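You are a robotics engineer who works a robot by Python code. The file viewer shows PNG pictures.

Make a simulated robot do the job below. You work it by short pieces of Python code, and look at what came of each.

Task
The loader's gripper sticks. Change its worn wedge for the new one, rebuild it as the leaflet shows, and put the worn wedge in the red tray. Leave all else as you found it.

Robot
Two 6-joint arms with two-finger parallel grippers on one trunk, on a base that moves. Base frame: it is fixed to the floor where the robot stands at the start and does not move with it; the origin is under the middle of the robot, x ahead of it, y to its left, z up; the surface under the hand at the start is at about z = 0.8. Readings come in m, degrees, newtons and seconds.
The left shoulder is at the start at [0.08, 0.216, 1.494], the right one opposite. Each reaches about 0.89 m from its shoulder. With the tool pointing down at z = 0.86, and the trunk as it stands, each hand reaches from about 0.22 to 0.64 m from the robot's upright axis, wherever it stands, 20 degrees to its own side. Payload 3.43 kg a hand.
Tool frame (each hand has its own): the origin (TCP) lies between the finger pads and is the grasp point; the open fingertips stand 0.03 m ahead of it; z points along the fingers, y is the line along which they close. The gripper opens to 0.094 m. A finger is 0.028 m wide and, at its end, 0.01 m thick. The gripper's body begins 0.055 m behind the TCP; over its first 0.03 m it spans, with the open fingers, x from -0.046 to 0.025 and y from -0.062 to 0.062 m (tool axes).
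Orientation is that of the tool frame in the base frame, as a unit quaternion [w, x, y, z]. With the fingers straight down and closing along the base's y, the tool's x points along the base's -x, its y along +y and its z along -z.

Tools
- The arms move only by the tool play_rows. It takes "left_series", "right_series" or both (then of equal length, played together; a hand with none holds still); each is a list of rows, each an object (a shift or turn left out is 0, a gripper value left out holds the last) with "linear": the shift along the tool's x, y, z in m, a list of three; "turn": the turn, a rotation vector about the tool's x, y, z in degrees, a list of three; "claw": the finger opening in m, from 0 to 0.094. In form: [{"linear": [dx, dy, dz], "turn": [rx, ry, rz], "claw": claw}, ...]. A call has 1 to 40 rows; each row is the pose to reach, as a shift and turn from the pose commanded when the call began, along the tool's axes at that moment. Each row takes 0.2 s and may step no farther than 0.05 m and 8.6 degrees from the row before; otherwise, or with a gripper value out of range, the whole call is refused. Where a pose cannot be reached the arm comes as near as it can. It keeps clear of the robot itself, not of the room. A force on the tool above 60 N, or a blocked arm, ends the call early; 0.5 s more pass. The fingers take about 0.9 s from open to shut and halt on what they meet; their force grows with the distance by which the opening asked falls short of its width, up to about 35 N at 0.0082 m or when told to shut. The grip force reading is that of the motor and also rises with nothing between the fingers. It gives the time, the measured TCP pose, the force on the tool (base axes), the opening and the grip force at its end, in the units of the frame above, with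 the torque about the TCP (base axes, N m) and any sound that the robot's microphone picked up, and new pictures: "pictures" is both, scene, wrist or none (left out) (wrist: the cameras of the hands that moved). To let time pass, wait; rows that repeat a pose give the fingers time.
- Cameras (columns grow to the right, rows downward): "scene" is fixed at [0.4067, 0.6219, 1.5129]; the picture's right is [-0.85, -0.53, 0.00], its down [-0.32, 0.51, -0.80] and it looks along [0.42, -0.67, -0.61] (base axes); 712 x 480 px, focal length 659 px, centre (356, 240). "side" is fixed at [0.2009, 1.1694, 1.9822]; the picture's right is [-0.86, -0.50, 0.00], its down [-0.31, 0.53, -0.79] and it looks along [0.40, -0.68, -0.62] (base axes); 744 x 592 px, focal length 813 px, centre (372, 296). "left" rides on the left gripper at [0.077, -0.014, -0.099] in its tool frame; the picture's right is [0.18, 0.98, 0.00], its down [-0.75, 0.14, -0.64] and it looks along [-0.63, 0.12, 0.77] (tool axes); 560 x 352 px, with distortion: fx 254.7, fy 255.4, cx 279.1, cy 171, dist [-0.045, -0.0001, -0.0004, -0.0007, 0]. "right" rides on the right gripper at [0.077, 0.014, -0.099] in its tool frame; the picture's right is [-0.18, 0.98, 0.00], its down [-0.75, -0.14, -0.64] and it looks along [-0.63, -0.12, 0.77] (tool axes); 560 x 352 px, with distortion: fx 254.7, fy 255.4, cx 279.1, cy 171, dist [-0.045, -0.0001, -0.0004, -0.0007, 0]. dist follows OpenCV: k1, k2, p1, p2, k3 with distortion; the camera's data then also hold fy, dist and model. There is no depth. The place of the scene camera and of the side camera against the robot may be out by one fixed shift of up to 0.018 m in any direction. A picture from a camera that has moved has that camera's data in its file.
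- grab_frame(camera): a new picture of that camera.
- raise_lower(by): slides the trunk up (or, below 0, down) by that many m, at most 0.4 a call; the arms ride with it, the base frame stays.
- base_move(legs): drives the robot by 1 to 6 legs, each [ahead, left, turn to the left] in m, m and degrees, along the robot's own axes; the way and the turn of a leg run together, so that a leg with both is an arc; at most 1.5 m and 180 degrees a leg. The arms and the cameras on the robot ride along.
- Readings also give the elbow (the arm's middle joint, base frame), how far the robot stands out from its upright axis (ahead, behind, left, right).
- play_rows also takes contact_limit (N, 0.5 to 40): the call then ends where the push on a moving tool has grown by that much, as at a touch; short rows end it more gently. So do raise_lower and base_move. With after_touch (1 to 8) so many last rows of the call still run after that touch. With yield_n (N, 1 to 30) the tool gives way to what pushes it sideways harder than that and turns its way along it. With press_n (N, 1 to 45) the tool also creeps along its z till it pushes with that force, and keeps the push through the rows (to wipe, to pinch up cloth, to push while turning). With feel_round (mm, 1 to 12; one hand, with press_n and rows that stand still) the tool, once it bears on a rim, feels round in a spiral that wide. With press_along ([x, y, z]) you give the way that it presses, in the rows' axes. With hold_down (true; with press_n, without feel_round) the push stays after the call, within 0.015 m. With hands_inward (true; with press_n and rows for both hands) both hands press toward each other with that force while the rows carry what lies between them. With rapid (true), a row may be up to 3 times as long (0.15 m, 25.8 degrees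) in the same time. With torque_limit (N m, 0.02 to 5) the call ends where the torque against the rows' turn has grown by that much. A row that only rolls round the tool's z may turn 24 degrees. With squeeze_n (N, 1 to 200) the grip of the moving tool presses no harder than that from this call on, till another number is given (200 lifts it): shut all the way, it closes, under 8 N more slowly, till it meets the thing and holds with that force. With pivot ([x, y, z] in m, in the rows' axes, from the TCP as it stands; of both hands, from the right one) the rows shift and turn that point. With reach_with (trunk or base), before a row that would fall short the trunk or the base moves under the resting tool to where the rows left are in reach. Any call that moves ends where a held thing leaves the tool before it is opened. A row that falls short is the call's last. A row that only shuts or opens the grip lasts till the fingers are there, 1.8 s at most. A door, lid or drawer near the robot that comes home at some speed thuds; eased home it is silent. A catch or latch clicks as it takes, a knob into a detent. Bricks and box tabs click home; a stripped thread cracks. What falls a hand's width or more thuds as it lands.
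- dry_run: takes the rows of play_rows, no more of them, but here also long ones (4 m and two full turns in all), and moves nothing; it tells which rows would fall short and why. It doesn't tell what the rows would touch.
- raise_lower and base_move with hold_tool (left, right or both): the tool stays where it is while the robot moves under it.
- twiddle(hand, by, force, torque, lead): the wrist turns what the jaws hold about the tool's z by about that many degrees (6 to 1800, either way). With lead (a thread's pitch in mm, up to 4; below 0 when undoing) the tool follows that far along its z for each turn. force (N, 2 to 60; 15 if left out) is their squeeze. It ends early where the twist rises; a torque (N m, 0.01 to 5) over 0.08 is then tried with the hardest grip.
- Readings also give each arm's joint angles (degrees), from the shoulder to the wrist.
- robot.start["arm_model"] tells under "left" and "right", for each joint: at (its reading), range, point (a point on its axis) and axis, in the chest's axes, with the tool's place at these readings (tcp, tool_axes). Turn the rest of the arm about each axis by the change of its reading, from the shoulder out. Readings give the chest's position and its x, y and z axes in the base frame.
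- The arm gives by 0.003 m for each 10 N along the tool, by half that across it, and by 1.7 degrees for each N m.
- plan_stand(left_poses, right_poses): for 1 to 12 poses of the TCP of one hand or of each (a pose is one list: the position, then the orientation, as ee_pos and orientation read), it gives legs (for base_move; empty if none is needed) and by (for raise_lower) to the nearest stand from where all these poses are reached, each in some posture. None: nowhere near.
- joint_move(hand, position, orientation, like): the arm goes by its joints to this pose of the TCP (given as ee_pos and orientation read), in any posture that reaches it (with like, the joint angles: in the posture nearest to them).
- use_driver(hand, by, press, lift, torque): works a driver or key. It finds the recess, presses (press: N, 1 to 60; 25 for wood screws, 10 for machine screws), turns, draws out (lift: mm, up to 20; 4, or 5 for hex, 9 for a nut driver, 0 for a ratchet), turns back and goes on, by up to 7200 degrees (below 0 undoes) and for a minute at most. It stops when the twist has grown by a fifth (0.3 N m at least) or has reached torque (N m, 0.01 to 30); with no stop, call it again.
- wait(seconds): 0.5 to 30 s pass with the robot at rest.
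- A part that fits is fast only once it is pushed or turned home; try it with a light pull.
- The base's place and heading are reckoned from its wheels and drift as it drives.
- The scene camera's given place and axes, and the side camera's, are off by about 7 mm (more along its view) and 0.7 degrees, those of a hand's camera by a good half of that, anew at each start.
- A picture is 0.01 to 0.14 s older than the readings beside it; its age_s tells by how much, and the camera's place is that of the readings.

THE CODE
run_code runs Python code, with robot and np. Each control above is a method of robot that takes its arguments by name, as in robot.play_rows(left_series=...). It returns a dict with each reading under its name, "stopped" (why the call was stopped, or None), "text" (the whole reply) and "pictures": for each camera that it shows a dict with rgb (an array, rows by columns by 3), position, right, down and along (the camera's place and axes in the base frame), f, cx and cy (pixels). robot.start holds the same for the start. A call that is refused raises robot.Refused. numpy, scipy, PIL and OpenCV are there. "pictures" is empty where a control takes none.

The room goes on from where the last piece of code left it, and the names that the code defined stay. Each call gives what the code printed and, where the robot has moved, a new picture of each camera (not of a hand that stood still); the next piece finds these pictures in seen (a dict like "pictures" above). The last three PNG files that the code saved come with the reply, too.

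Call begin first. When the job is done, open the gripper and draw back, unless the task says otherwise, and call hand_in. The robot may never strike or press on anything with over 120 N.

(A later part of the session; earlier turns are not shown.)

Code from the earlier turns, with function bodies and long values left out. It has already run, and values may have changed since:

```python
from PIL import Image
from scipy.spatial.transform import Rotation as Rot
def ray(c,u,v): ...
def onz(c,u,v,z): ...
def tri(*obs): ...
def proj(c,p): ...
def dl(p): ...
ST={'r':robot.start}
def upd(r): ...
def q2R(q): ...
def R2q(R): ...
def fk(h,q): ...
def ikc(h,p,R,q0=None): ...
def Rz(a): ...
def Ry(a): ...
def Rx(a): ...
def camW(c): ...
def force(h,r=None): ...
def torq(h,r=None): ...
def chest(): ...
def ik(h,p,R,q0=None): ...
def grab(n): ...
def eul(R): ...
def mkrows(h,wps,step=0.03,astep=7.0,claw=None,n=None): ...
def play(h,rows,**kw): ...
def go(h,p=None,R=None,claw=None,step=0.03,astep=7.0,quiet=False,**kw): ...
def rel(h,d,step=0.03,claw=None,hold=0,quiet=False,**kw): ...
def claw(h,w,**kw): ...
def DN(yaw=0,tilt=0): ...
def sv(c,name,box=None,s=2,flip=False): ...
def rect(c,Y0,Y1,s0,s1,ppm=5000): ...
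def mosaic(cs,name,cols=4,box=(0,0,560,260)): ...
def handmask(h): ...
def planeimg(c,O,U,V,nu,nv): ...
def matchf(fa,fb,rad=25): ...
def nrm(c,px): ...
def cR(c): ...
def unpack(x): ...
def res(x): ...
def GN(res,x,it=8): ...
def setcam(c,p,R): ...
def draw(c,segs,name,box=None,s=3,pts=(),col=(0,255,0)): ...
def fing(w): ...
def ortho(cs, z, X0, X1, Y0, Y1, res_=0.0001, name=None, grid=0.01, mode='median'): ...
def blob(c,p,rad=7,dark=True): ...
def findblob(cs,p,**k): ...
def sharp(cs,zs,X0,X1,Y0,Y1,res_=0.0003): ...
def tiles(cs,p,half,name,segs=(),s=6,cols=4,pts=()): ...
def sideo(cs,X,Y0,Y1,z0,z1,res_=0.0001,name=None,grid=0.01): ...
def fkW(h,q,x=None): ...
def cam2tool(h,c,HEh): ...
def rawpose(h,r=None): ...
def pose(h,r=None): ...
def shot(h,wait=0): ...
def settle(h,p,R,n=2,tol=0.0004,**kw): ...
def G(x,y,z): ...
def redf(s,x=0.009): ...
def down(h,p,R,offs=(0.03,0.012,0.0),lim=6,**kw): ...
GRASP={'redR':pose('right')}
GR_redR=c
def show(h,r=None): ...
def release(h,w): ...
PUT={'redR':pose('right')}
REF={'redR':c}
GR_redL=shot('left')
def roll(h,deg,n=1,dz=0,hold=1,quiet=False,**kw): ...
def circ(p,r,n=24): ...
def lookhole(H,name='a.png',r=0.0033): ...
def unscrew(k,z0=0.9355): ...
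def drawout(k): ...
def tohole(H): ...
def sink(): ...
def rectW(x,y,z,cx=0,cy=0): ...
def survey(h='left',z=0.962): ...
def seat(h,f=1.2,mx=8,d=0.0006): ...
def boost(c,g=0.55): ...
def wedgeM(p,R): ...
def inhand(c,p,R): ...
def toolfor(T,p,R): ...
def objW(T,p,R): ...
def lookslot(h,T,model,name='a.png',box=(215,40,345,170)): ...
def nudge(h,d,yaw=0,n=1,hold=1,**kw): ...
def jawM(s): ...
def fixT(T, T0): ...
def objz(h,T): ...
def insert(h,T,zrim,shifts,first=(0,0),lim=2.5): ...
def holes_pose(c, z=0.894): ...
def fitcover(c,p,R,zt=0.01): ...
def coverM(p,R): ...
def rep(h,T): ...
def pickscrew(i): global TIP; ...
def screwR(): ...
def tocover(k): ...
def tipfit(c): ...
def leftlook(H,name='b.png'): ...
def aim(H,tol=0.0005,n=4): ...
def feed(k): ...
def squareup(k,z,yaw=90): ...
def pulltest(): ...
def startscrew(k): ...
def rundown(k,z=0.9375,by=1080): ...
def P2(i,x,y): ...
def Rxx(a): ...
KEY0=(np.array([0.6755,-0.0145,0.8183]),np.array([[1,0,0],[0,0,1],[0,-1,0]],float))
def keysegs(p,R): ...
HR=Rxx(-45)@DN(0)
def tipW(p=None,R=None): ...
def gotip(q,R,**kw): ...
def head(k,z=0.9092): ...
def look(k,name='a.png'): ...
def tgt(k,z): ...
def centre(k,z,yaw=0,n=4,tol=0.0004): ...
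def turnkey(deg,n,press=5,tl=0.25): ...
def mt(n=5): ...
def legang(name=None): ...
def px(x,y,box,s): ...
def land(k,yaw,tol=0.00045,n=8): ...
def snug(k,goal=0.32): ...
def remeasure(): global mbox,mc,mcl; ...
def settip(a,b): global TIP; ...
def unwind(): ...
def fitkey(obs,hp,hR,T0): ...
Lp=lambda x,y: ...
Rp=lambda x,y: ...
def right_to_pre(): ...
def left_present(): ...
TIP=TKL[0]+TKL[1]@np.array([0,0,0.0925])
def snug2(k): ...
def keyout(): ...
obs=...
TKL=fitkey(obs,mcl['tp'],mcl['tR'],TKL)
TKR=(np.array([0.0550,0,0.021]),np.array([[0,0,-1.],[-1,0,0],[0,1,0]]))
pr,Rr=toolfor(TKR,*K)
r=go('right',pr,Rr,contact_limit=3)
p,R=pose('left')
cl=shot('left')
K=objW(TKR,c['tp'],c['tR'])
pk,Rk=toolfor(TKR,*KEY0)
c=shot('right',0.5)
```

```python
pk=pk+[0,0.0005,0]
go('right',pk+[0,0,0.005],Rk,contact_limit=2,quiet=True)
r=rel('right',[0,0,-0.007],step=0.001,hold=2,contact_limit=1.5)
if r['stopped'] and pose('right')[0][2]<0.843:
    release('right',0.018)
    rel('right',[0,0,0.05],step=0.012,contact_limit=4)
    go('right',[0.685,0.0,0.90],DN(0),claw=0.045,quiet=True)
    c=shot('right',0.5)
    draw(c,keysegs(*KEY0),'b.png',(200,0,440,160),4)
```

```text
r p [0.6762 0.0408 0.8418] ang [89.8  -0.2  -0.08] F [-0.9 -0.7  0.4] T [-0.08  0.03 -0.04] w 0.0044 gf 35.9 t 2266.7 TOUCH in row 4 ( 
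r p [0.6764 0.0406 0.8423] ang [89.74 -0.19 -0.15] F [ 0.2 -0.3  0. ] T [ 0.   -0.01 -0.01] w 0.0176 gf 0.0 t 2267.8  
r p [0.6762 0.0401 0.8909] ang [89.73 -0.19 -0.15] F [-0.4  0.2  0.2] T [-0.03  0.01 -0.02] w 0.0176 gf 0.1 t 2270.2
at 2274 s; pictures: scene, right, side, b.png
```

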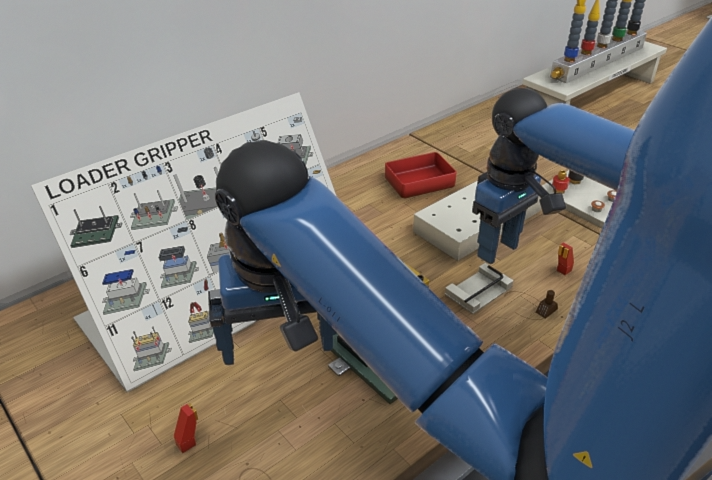

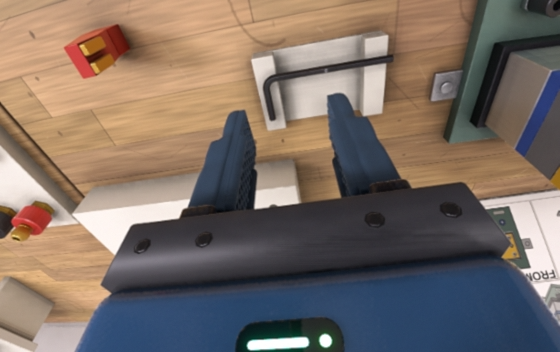

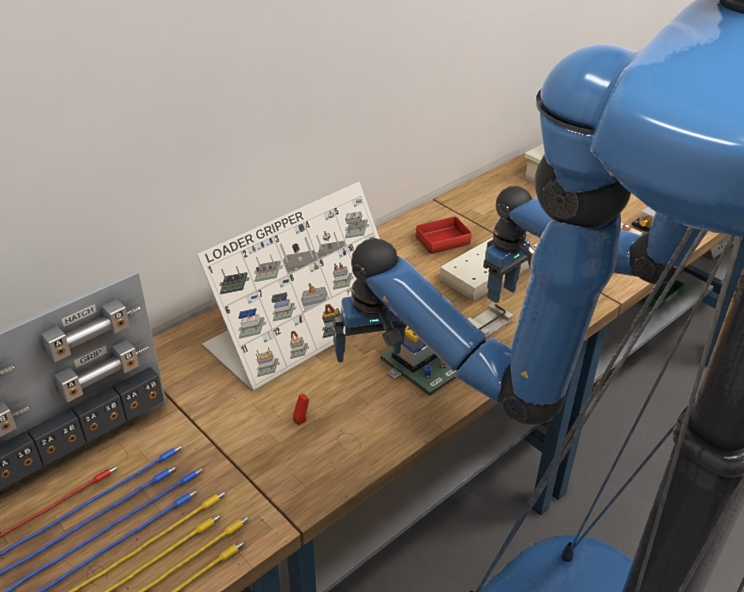

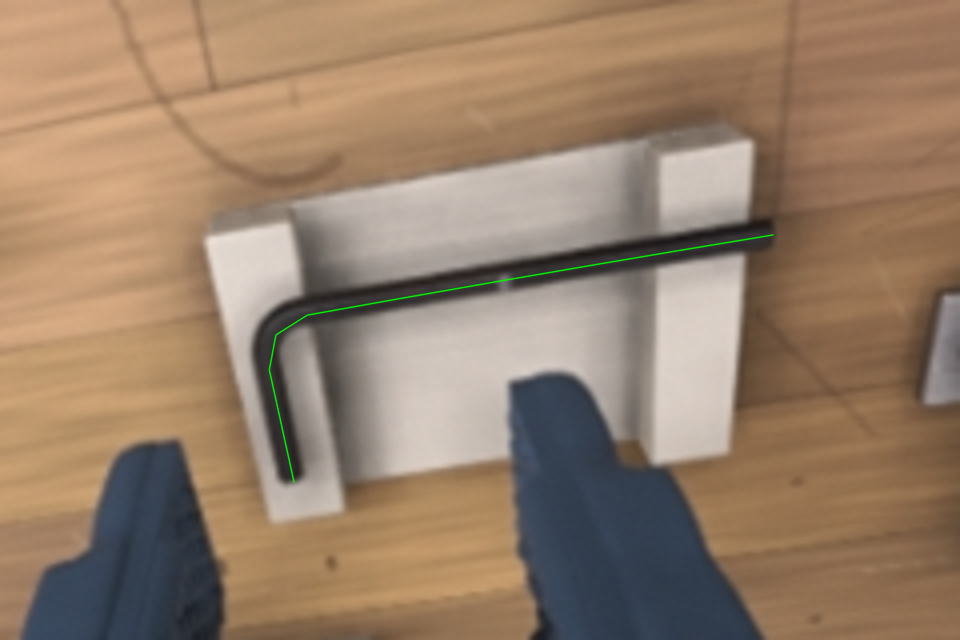

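```python
for k in ('redR','redL'):
    print(k,GRASP[k][0],eul(GRASP[k][1]),PUT[k][0],eul(PUT[k][1]),type(REF[k]),type(GR_redR))
p,R=PUT['redR'][:2]
go('right',[0.65,-0.08,0.93],DN(45),quiet=True)
go('right',p+[0,0,0.07],R,quiet=True)
down('right',p,R,offs=(0.035,0.012,0),lim=3)
c=shot('right',0.5)
bx=(160,20,420,220)
ref=REF['redR'] if isinstance(REF['redR'],dict) else None
ims=[draw(c,[],None,bx,3),draw(GR_redR,[],None,bx,3)]
Image.fromarray(np.hstack(ims)).save('a.png')
```

```text
redR [0.7101 0.1931 0.947 ] [89.73 -0.11 -0.3 ] [ 0.6304 -0.1201  0.8425] [89.8  -0.09  0.03] <class 'dict'> <class 'dict'>
redL [0.7107 0.2371 0.9459] [-90.05   0.01   0.31] [0.7395 0.529  0.8409] [-90.05   0.03  -0.07] <class 'dict'> <class 'dict'>
r p [ 0.6304 -0.1199  0.8423] ang [89.79  0.3  -0.02] F [0.1 1.1 0.4] T [-0.01  0.02  0.02] w 0.0448 gf 0.1 t 2281.8
at 2282 s; pictures: scene, right, side, a.png
```

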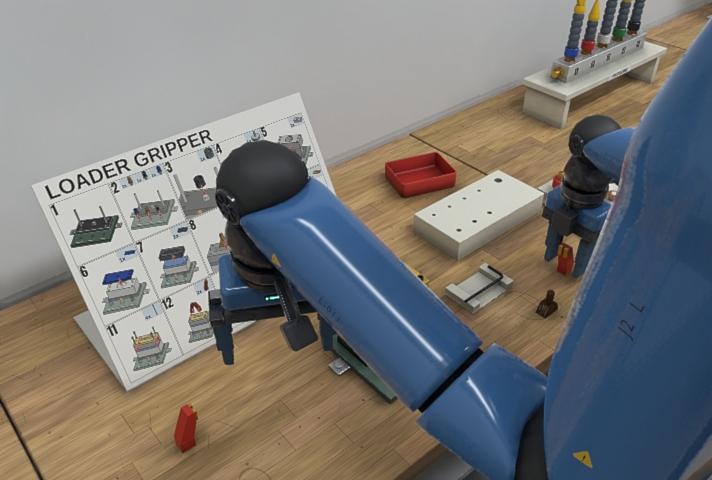

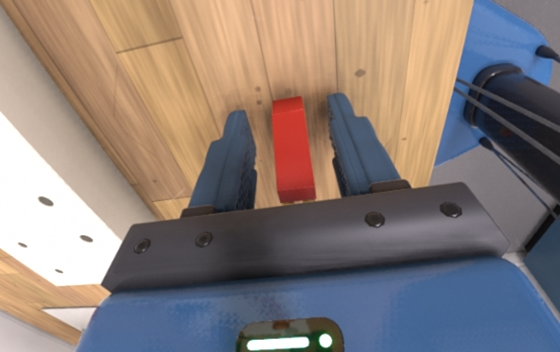

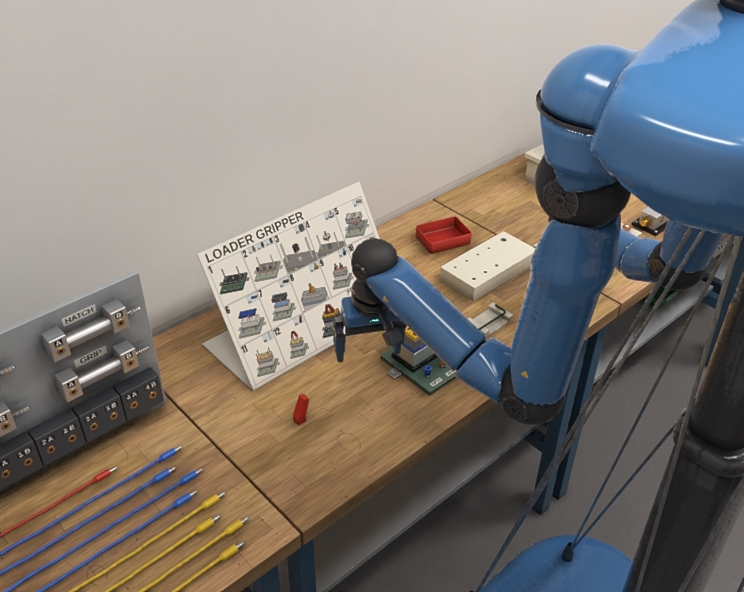

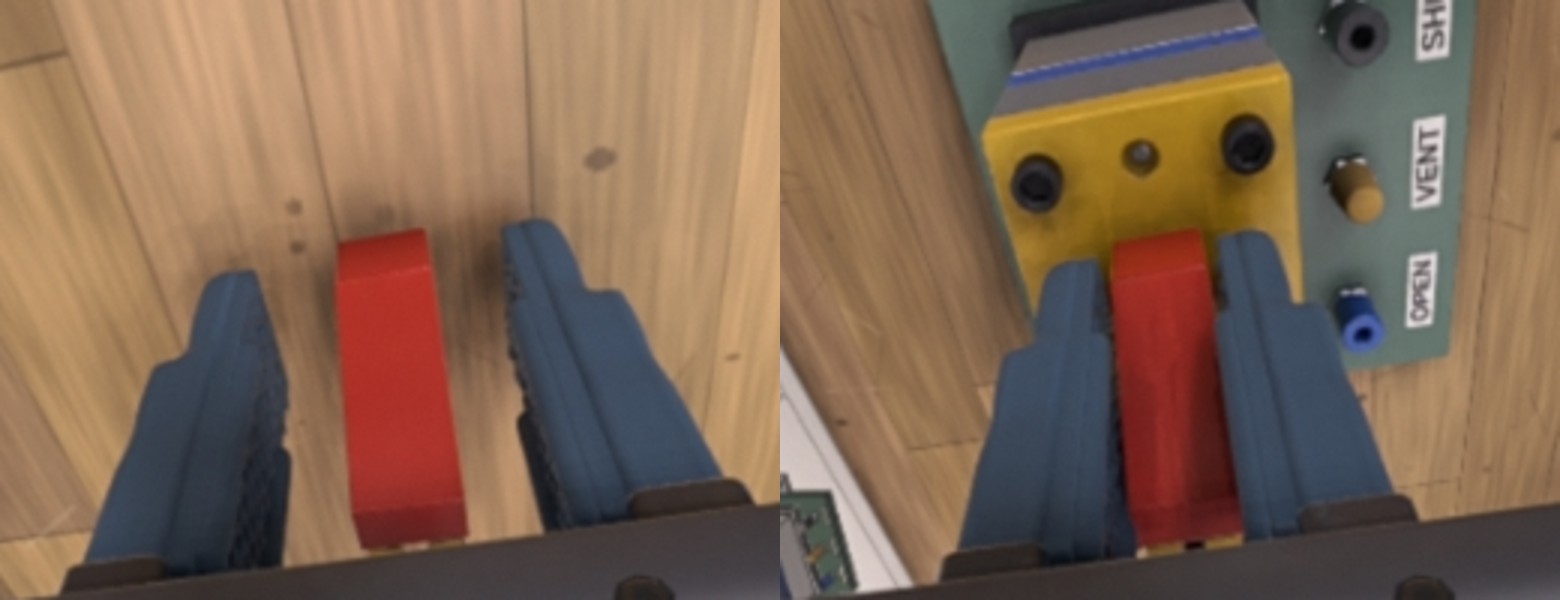

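```python
claw('right',0.0,squeeze_n=200)
rel('right',[0,0,0.02],step=0.01,quiet=True)
c1=shot('right',0.5)
go('right',[0.63,-0.11,0.93],DN(90),quiet=True)
go('right',[0.69,0.05,0.99],DN(90),quiet=True)
gp,gR=GRASP['redR'][:2]
go('left',[0.665,0.40,0.97],DN(-72,38),quiet=True)
go('left',[0.675,0.345,0.945],DN(-70,40),quiet=True)
go('right',gp+[0,0,0.035],gR,quiet=True)
go('right',gp+[0,0,0.017],gR,contact_limit=3)
c=shot('right',0.5);cl=shot('left')
bx=(240,80,350,220)
Image.fromarray(np.hstack([draw(c1,[],None,bx,5),draw(GR_redR,[],None,bx,5),draw(c,[],None,bx,5)])).save('a.png')
print(GR_redR['tp'],eul(GR_redR['tR']),c['tp'],eul(c['tR']))
u,v=np.round(np.ravel(proj(cl,G(0,-0.0225,0.915)))).astype(int)
draw(cl,[],'b.png',(u-45,v-35,u+45,v+45),10)
```

```text
r p [ 0.6318 -0.1197  0.8426] ang [89.72  0.05  0.2 ] F [-0.4 -0.8  4. ] T [-0.02  0.03  0.02] w 0.0212 gf 34.9 t 2284.2  
r p [0.7098 0.1924 0.9631] ang [89.68 -0.21 -0.5 ] F [ 0.4  0.6 -0.6] T [ 0.02 -0.   -0.04] w 0.0212 gf 35.0 t 2295.4  
[0.7104 0.1929 0.9472] [89.72 -0.09 -0.31] [0.7103 0.1925 0.9629] [89.66 -0.15 -0.4 ]
at 2296 s; pictures: scene, right, left, side, a.png, b.png
```

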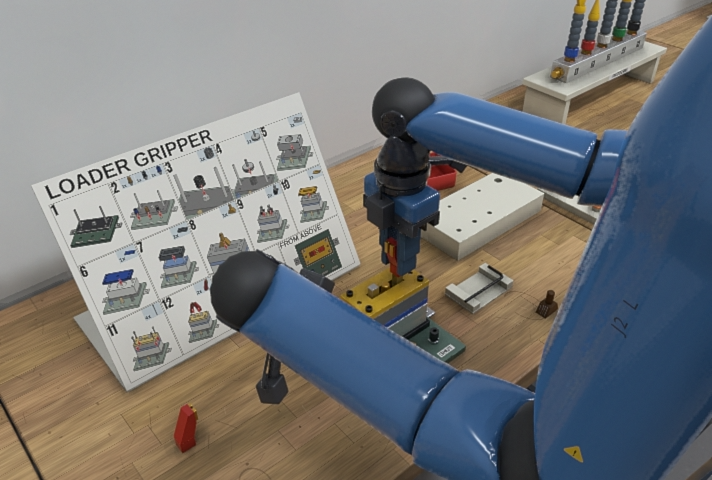

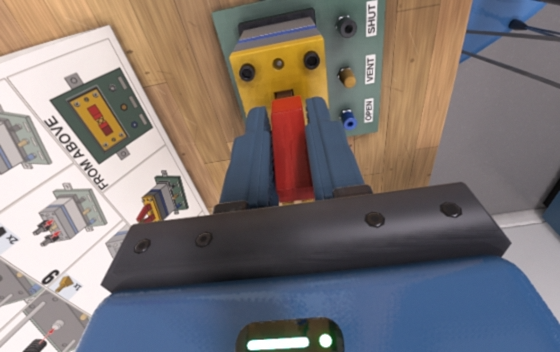

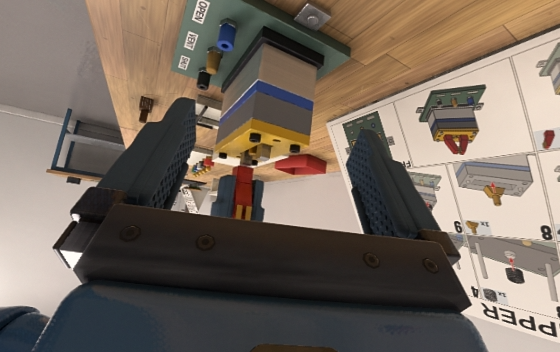

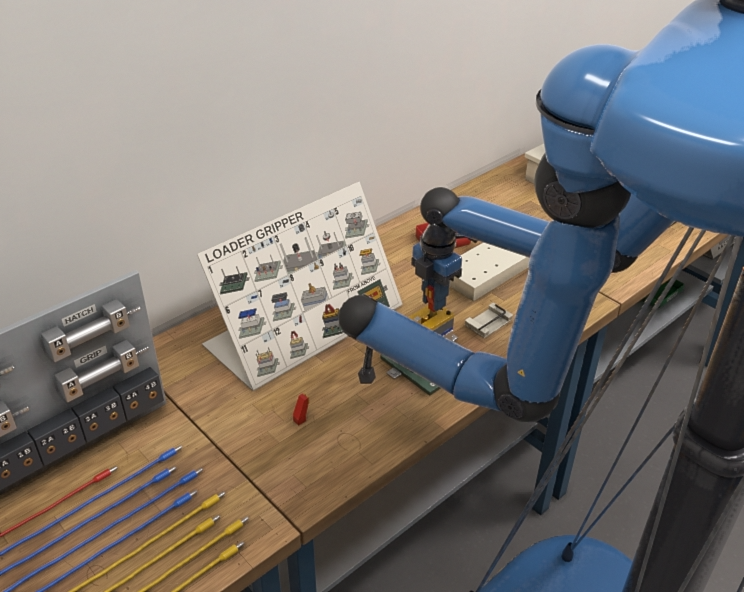

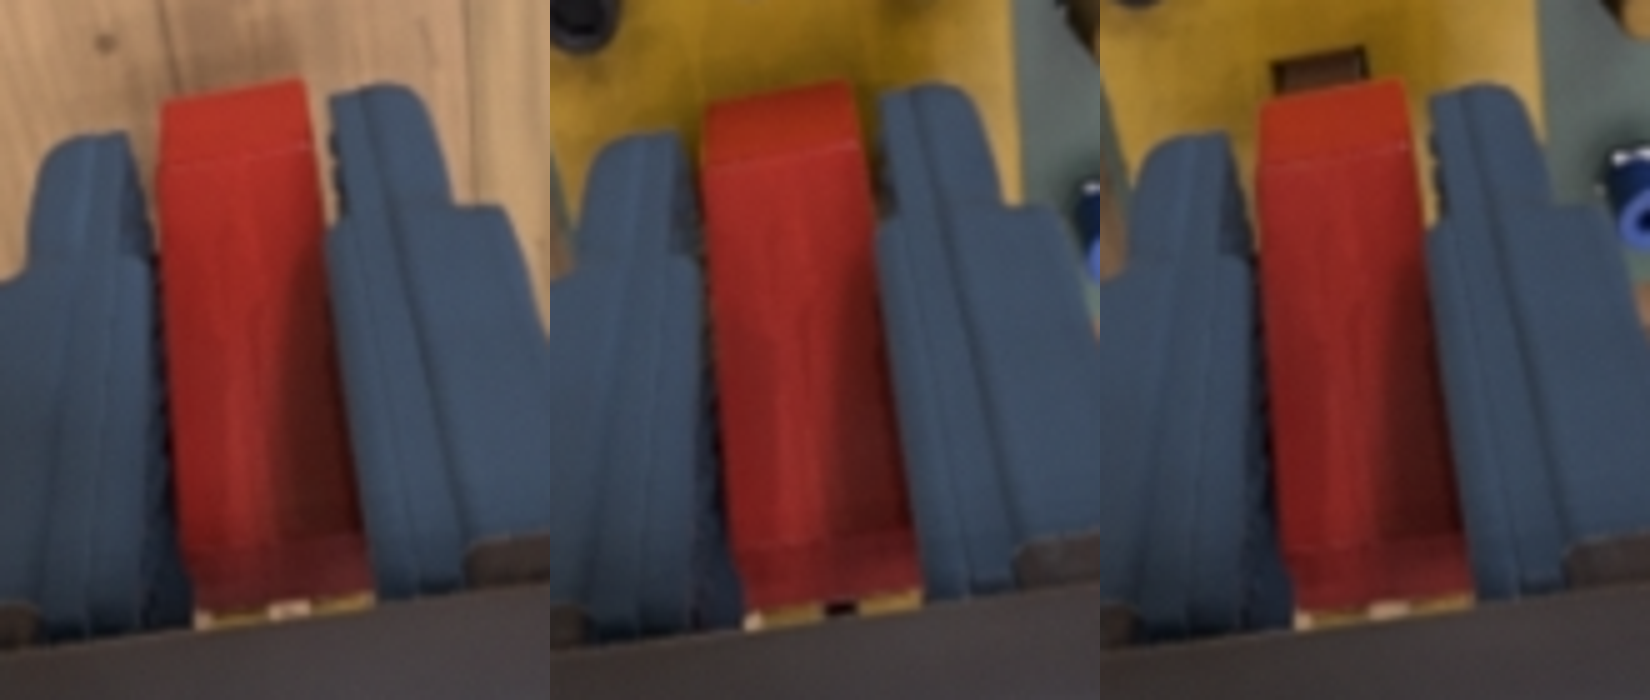

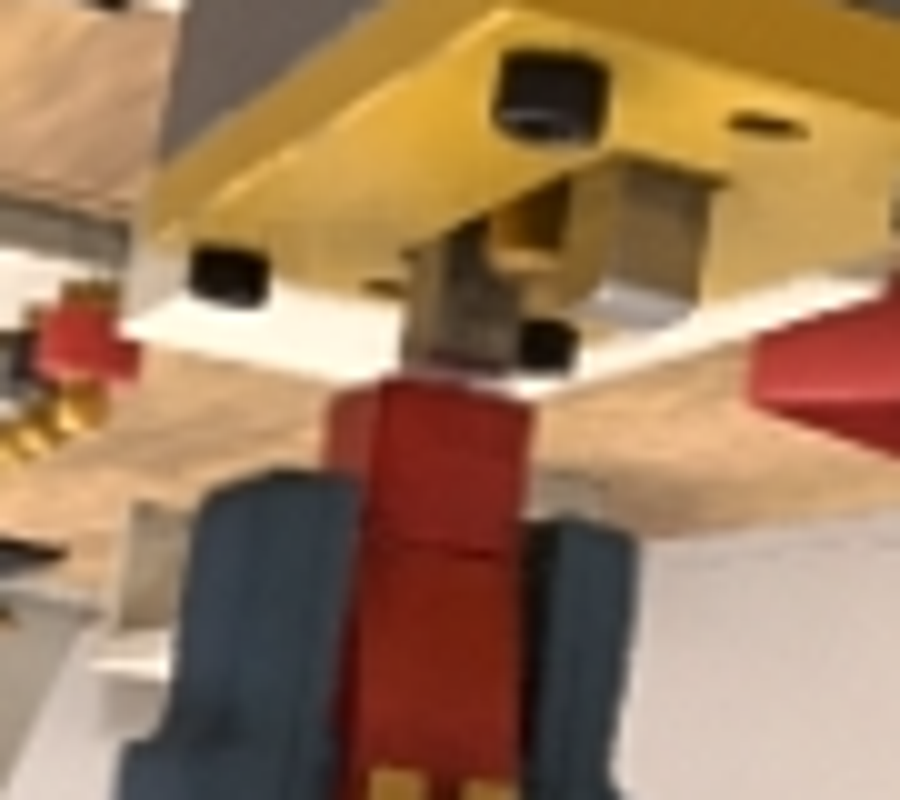

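```python
def peck(h,xy,R,ztop,depth=0.012,lim=3):
    go(h,[xy[0],xy[1],ztop],R,quiet=True)
    p,R0=pose(h);d=np.array([xy[0]-p[0],xy[1]-p[1],0])
    rows=[{'linear':[float(x) for x in R0.T@(d+[0,0,-0.001*j])]} for j in range(0,int(round(depth*1000))+1)]
    r=play(h,rows,contact_limit=lim);show(h);return r
r=peck('right',(0.7110,0.1929),gR,0.962,0.016)
c=shot('right',0.5);cl=shot('left')
bx=(220,30,370,220)
Image.fromarray(np.hstack([draw(GR_redR,[],None,bx,4),draw(c,[],None,bx,4)])).save('a.png')
draw(cl,[],'b.png',(u-45,v-35,u+45,v+45),10)
```

```text
r p [0.711 0.193 0.96 ] ang [89.67 -0.59 -0.18] F [-0.3  0.2  1. ] T [-0.02 -0.01  0.05] w 0.0212 gf 35.3 t 2298.8 TOUCH in row 5 (
at 2299 s; pictures: scene, side, a.png, b.png
```

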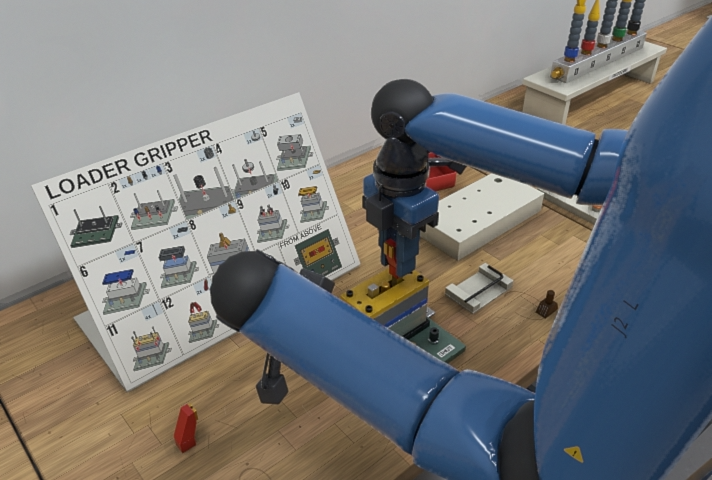

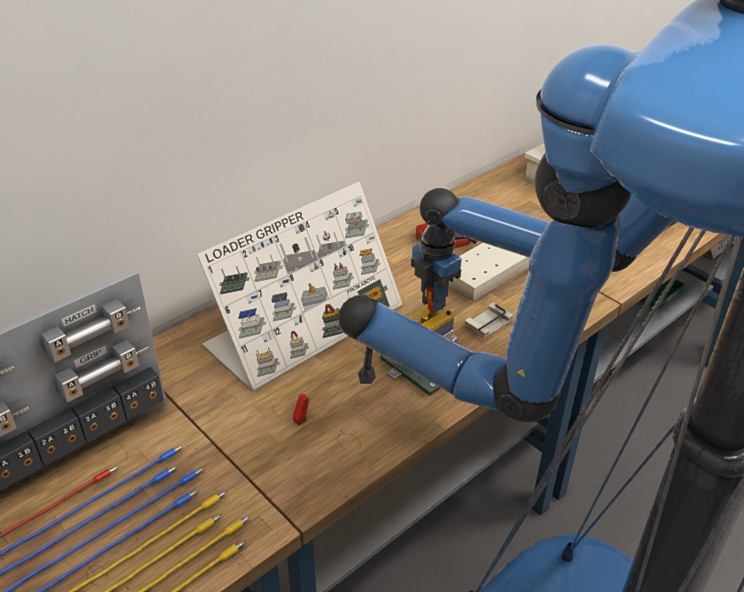

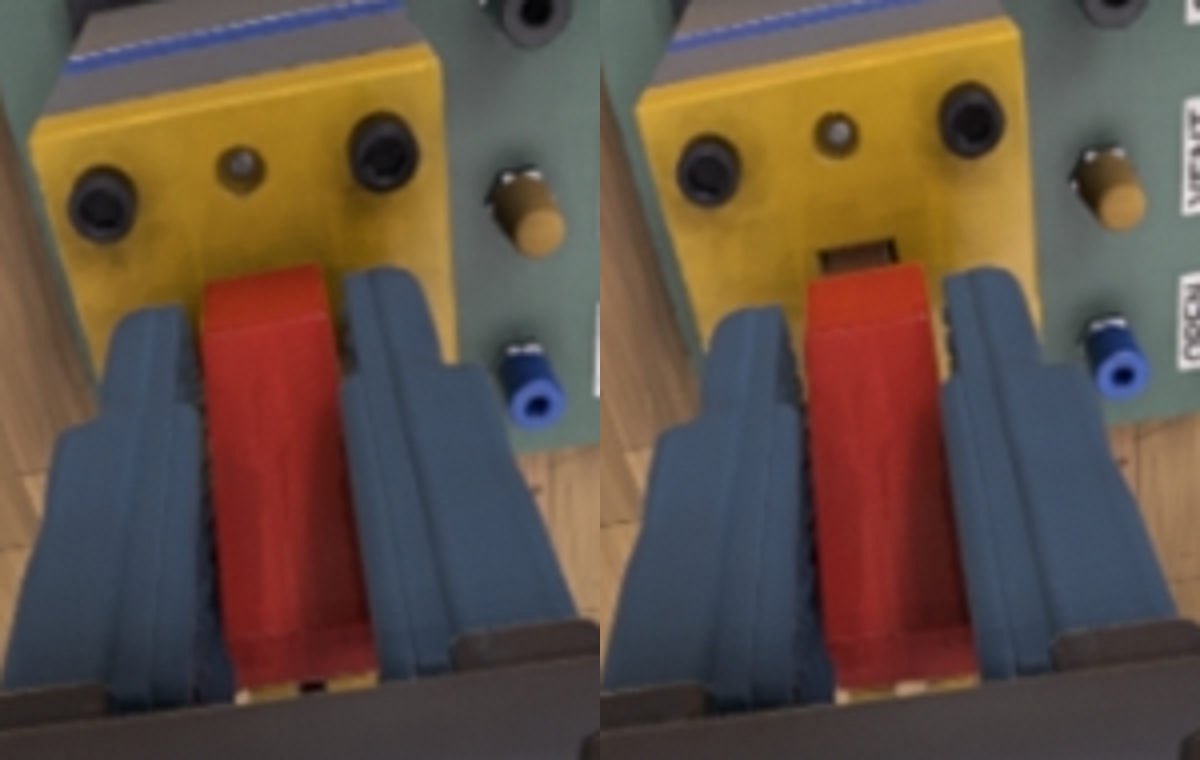

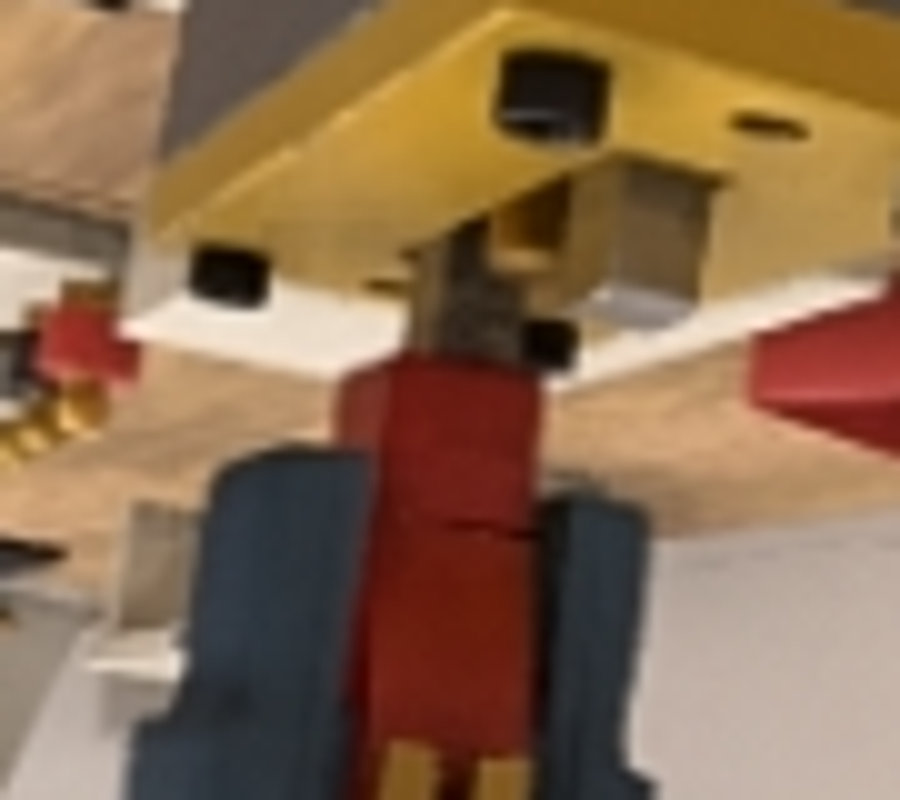

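```python
r=peck('right',(0.7121,0.1930),DN(89.7),0.962,0.016)
c=shot('right',0.5);cl=shot('left')
Image.fromarray(np.hstack([draw(GR_redR,[],None,bx,4),draw(c,[],None,bx,4)])).save('a.png')
def box(c,dx,dy,z0,z1):
    P=lambda a,b,z: np.array([c[0]+a*dx,c[1]+b*dy,z])
    S=[[P(-1,-1,z),P(1,-1,z),P(1,1,z),P(-1,1,z),P(-1,-1,z)] for z in (z0,z1)]
    return S+[[P(a,b,z0),P(a,b,z1)] for a in (-1,1) for b in (-1,1)]
zz=pose('right')[0][2]-0.947+0.9045
draw(cl,box((0.7114,0.1921),0.009,0.010,zz,zz+0.018),'b.png',(u-45,v-35,u+45,v+45),10)
```

```text
r p [0.7126 0.1927 0.9476] ang [89.72  0.08 -0.09] F [-0.1  0.7 -2.3] T [-0.02  0.05  0.01] w 0.0212 gf 34.5 t 2303.7 TOUCH in row 17  ['heard: snap']
at 2304 s; pictures: scene, right, side, a.png, b.png
```

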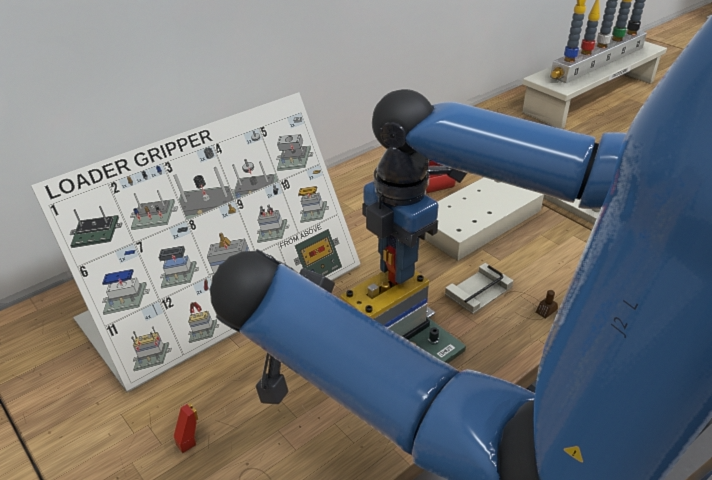

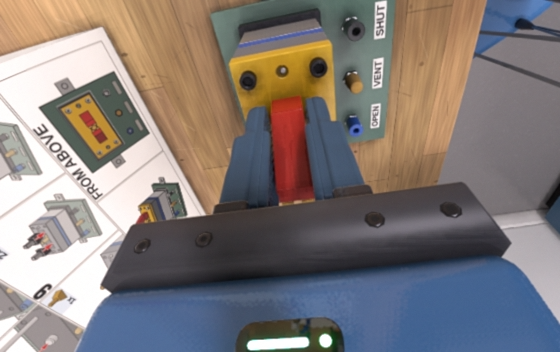

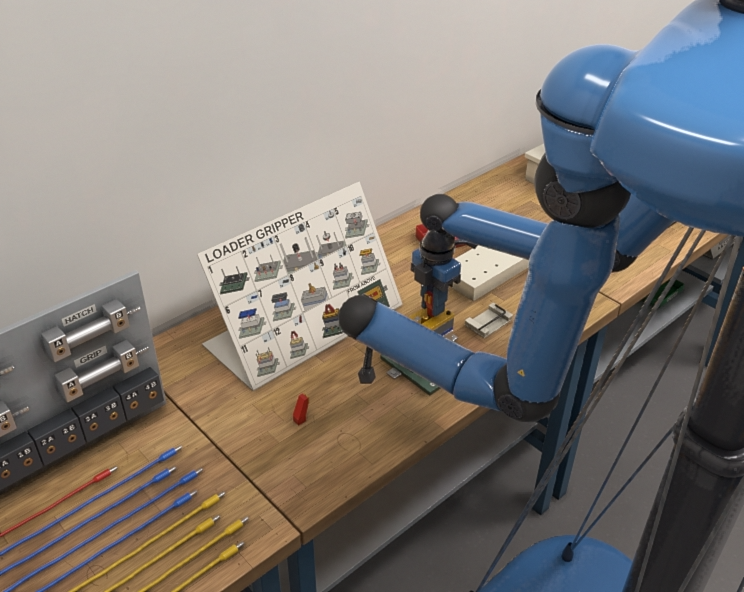

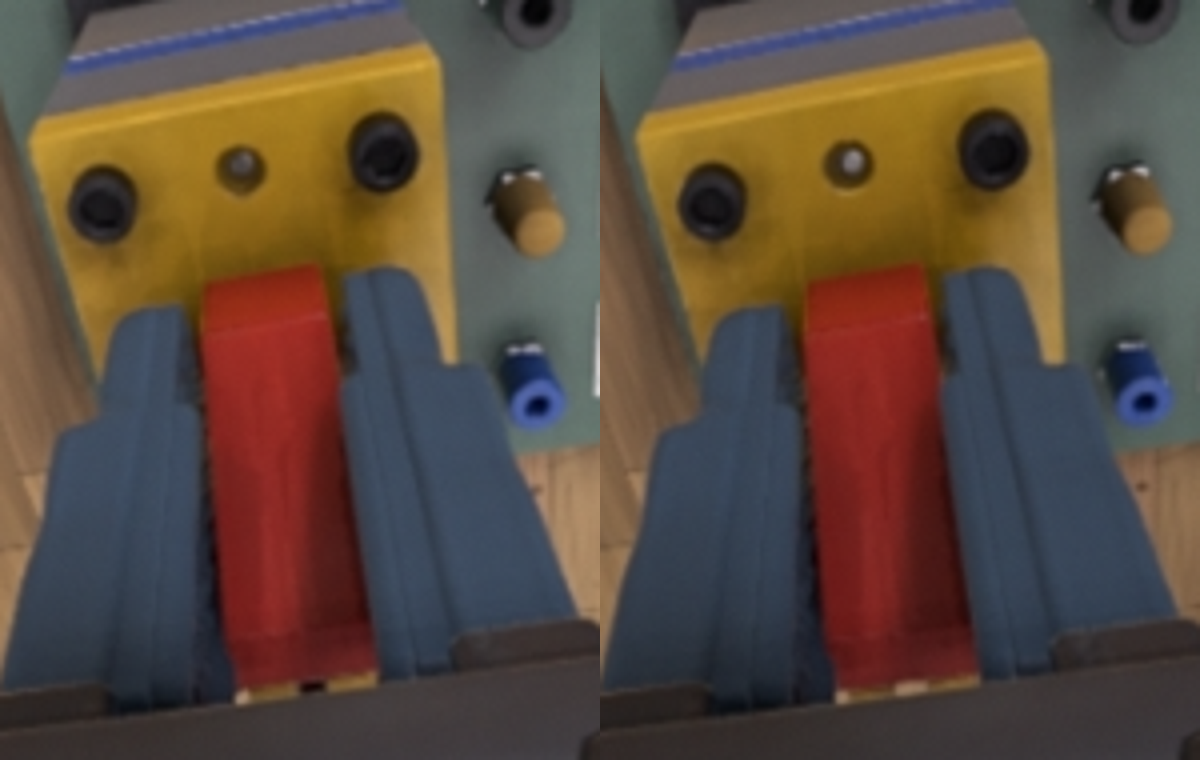

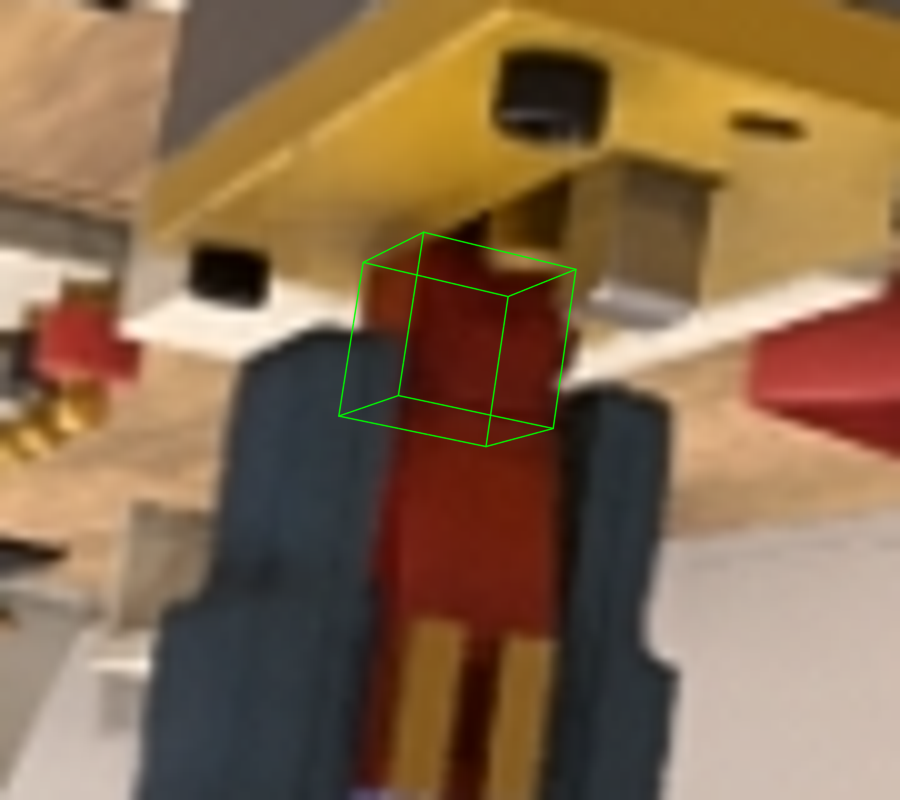

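```python
r=rel('right',[0,0,-0.003],step=0.0006,hold=2,contact_limit=8)
print(pose('right')[0])
release('right',0.04)
rel('right',[0,0,0.06],step=0.015,contact_limit=4)
go('right',[0.69,0.05,1.01],DN(85,10),claw=0.094,quiet=True)
go('right',[0.675,0.075,0.945],DN(72,38),quiet=True)
p,R=PUT['redL'][:2]
go('left',[0.69,0.44,0.97],DN(-80,15),claw=0.045,quiet=True)
go('left',p+[0,0,0.08],R,quiet=True)
down('left',p,R,offs=(0.035,0.012,0),lim=3)
c=shot('left',0.5)
bx=(160,20,420,220)
Image.fromarray(np.hstack([draw(c,[],None,bx,3),draw(GR_redL,[],None,bx,3)])).save('a.png')
```

```text
r p [0.7129 0.1929 0.9469] ang [89.72  0.11 -0.11] F [-1.8 -1.   5.6] T [-0.05  0.06 -0.02] w 0.0212 gf 34.8 t 2305.7  
[0.7129 0.1929 0.9469]
r p [0.7124 0.1926 0.9467] ang [89.66  0.05 -0.14] F [-0.2 -0.3 -0.9] T [0.   0.03 0.06] w 0.0401 gf 0.1 t 2307.7  
r p [0.7127 0.1927 1.0056] ang [89.71  0.11 -0.11] F [1.1 0.1 0.4] T [ 0.02 -0.02  0.02] w 0.0401 gf 0.1 t 2310.6  
l p [0.7402 0.5301 0.8423] ang [-90.06  -0.03  -0.4 ] F [ 0.2 -0.3  1. ] T [-0.02  0.02  0.01] w 0.0452 gf 0.0 t 2320.9
at 2321 s; pictures: scene, right, left, side, a.png
```

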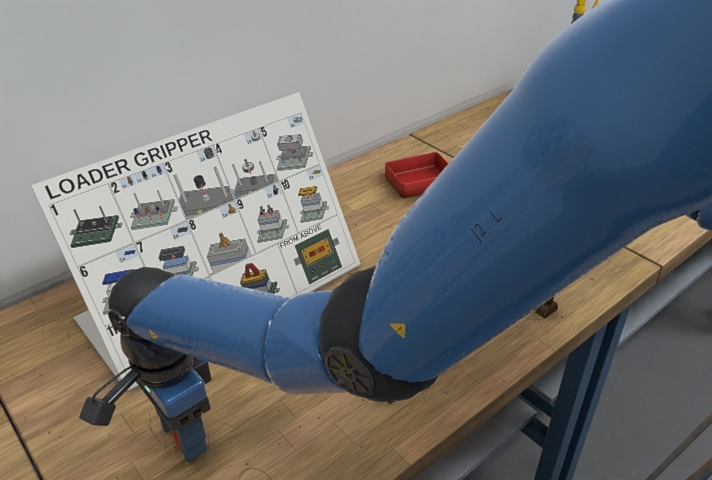

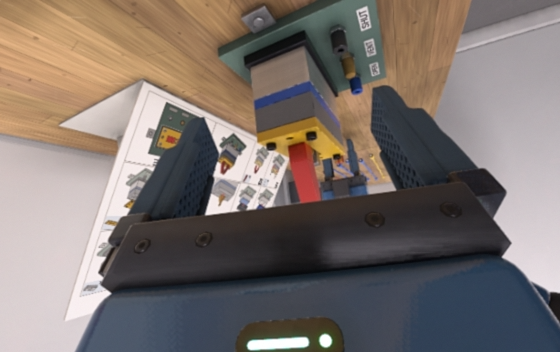

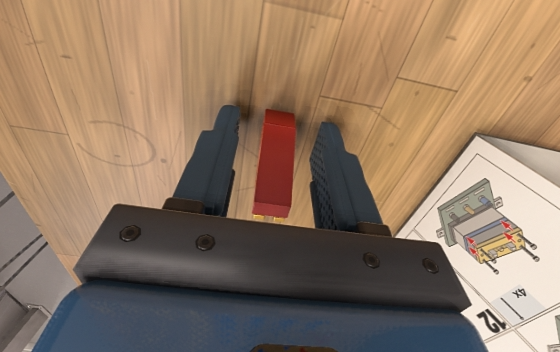

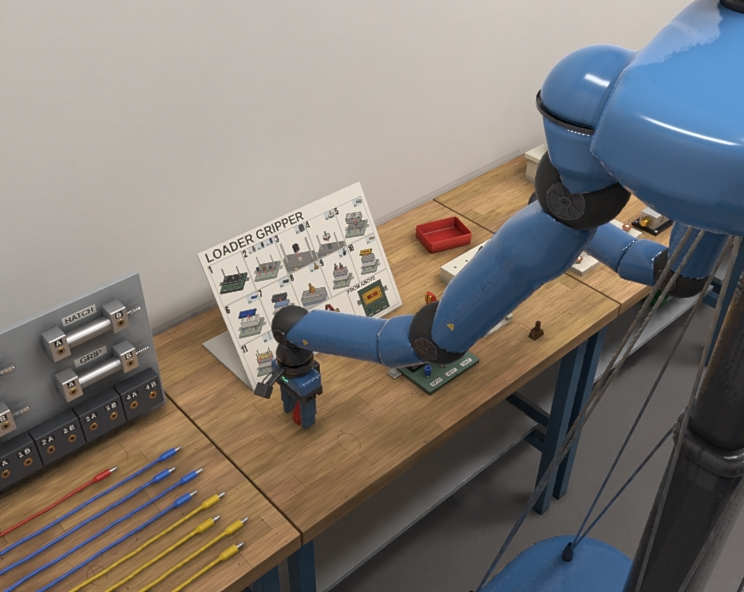

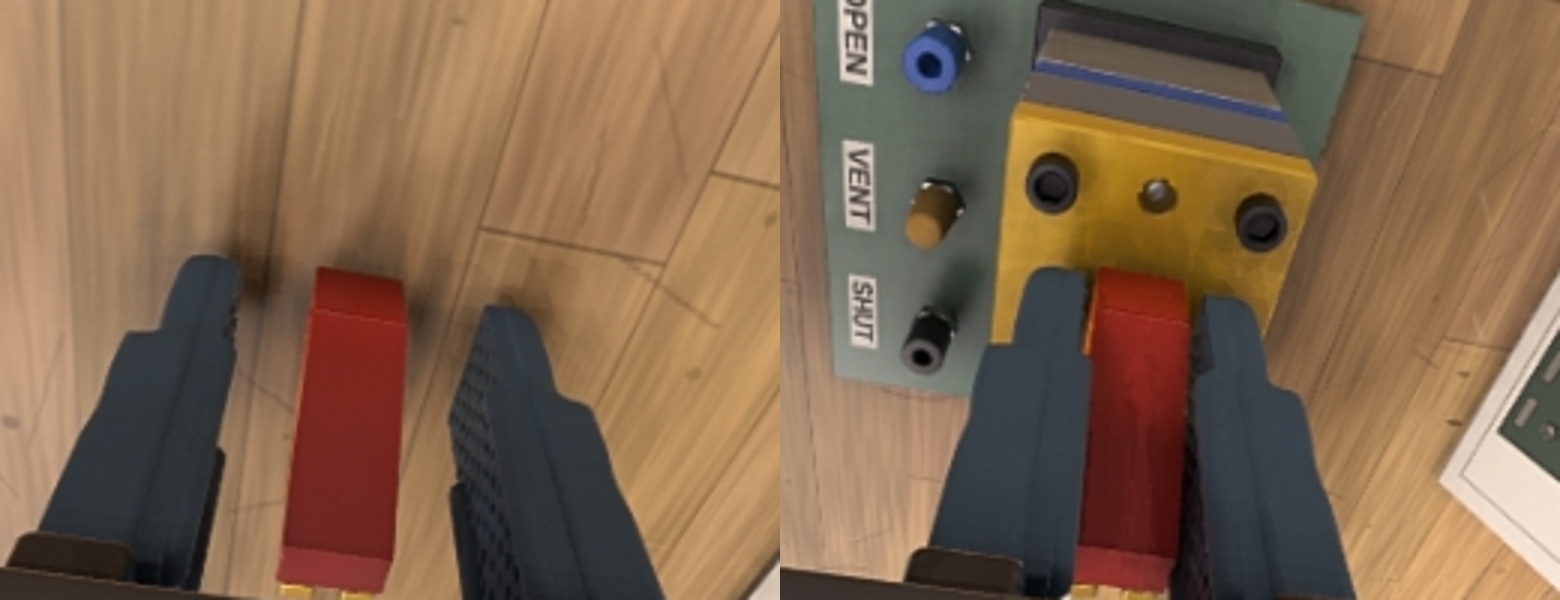

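```python
claw('left',0.0,squeeze_n=200)
rel('left',[0,0,0.02],step=0.01,quiet=True)
c1=shot('left',0.5)
gp,gR=GRASP['redL'][:2]
go('left',[0.735,0.51,0.93],DN(-90),quiet=True)
go('left',[0.712,0.33,0.985],DN(-90),quiet=True)
go('left',gp+[0.0008,-0.0004,0.035],DN(-90.2),quiet=True)
go('left',gp+[0.0008,-0.0004,0.017],DN(-90.2),contact_limit=3)
c=shot('left',0.5);cr=shot('right')
bx=(225,85,335,225)
Image.fromarray(np.hstack([draw(c1,[],None,bx,5),draw(GR_redL,[],None,bx,5),draw(c,[],None,bx,5)])).save('a.png')
print(GR_redL['tp'],eul(GR_redL['tR']),c['tp'],eul(c['tR']))
u,v=np.round(np.ravel(proj(cr,G(0,0.0225,0.915)))).astype(int)
draw(cr,[],'b.png',(u-45,v-35,u+45,v+45),10)
```

```text
l p [0.7397 0.5299 0.8415] ang [-90.06  -0.09  -0.41] F [-0.5  0.7 -0.4] T [ 0.01  0.01 -0.04] w 0.021 gf 35.2 t 2322.4  
l p [0.7125 0.2361 0.9633] ang [-90.1    0.08  -0.03] F [-0.2  1.  -1.2] T [ 0.02  0.03 -0.01] w 0.021 gf 35.6 t 2329.1  
[0.7109 0.237  0.946 ] [-90.03   0.01   0.32] [0.7118 0.2365 0.9631] [-90.09   0.01  -0.01]
at 2330 s; pictures: scene, left, side, a.png, b.png
```

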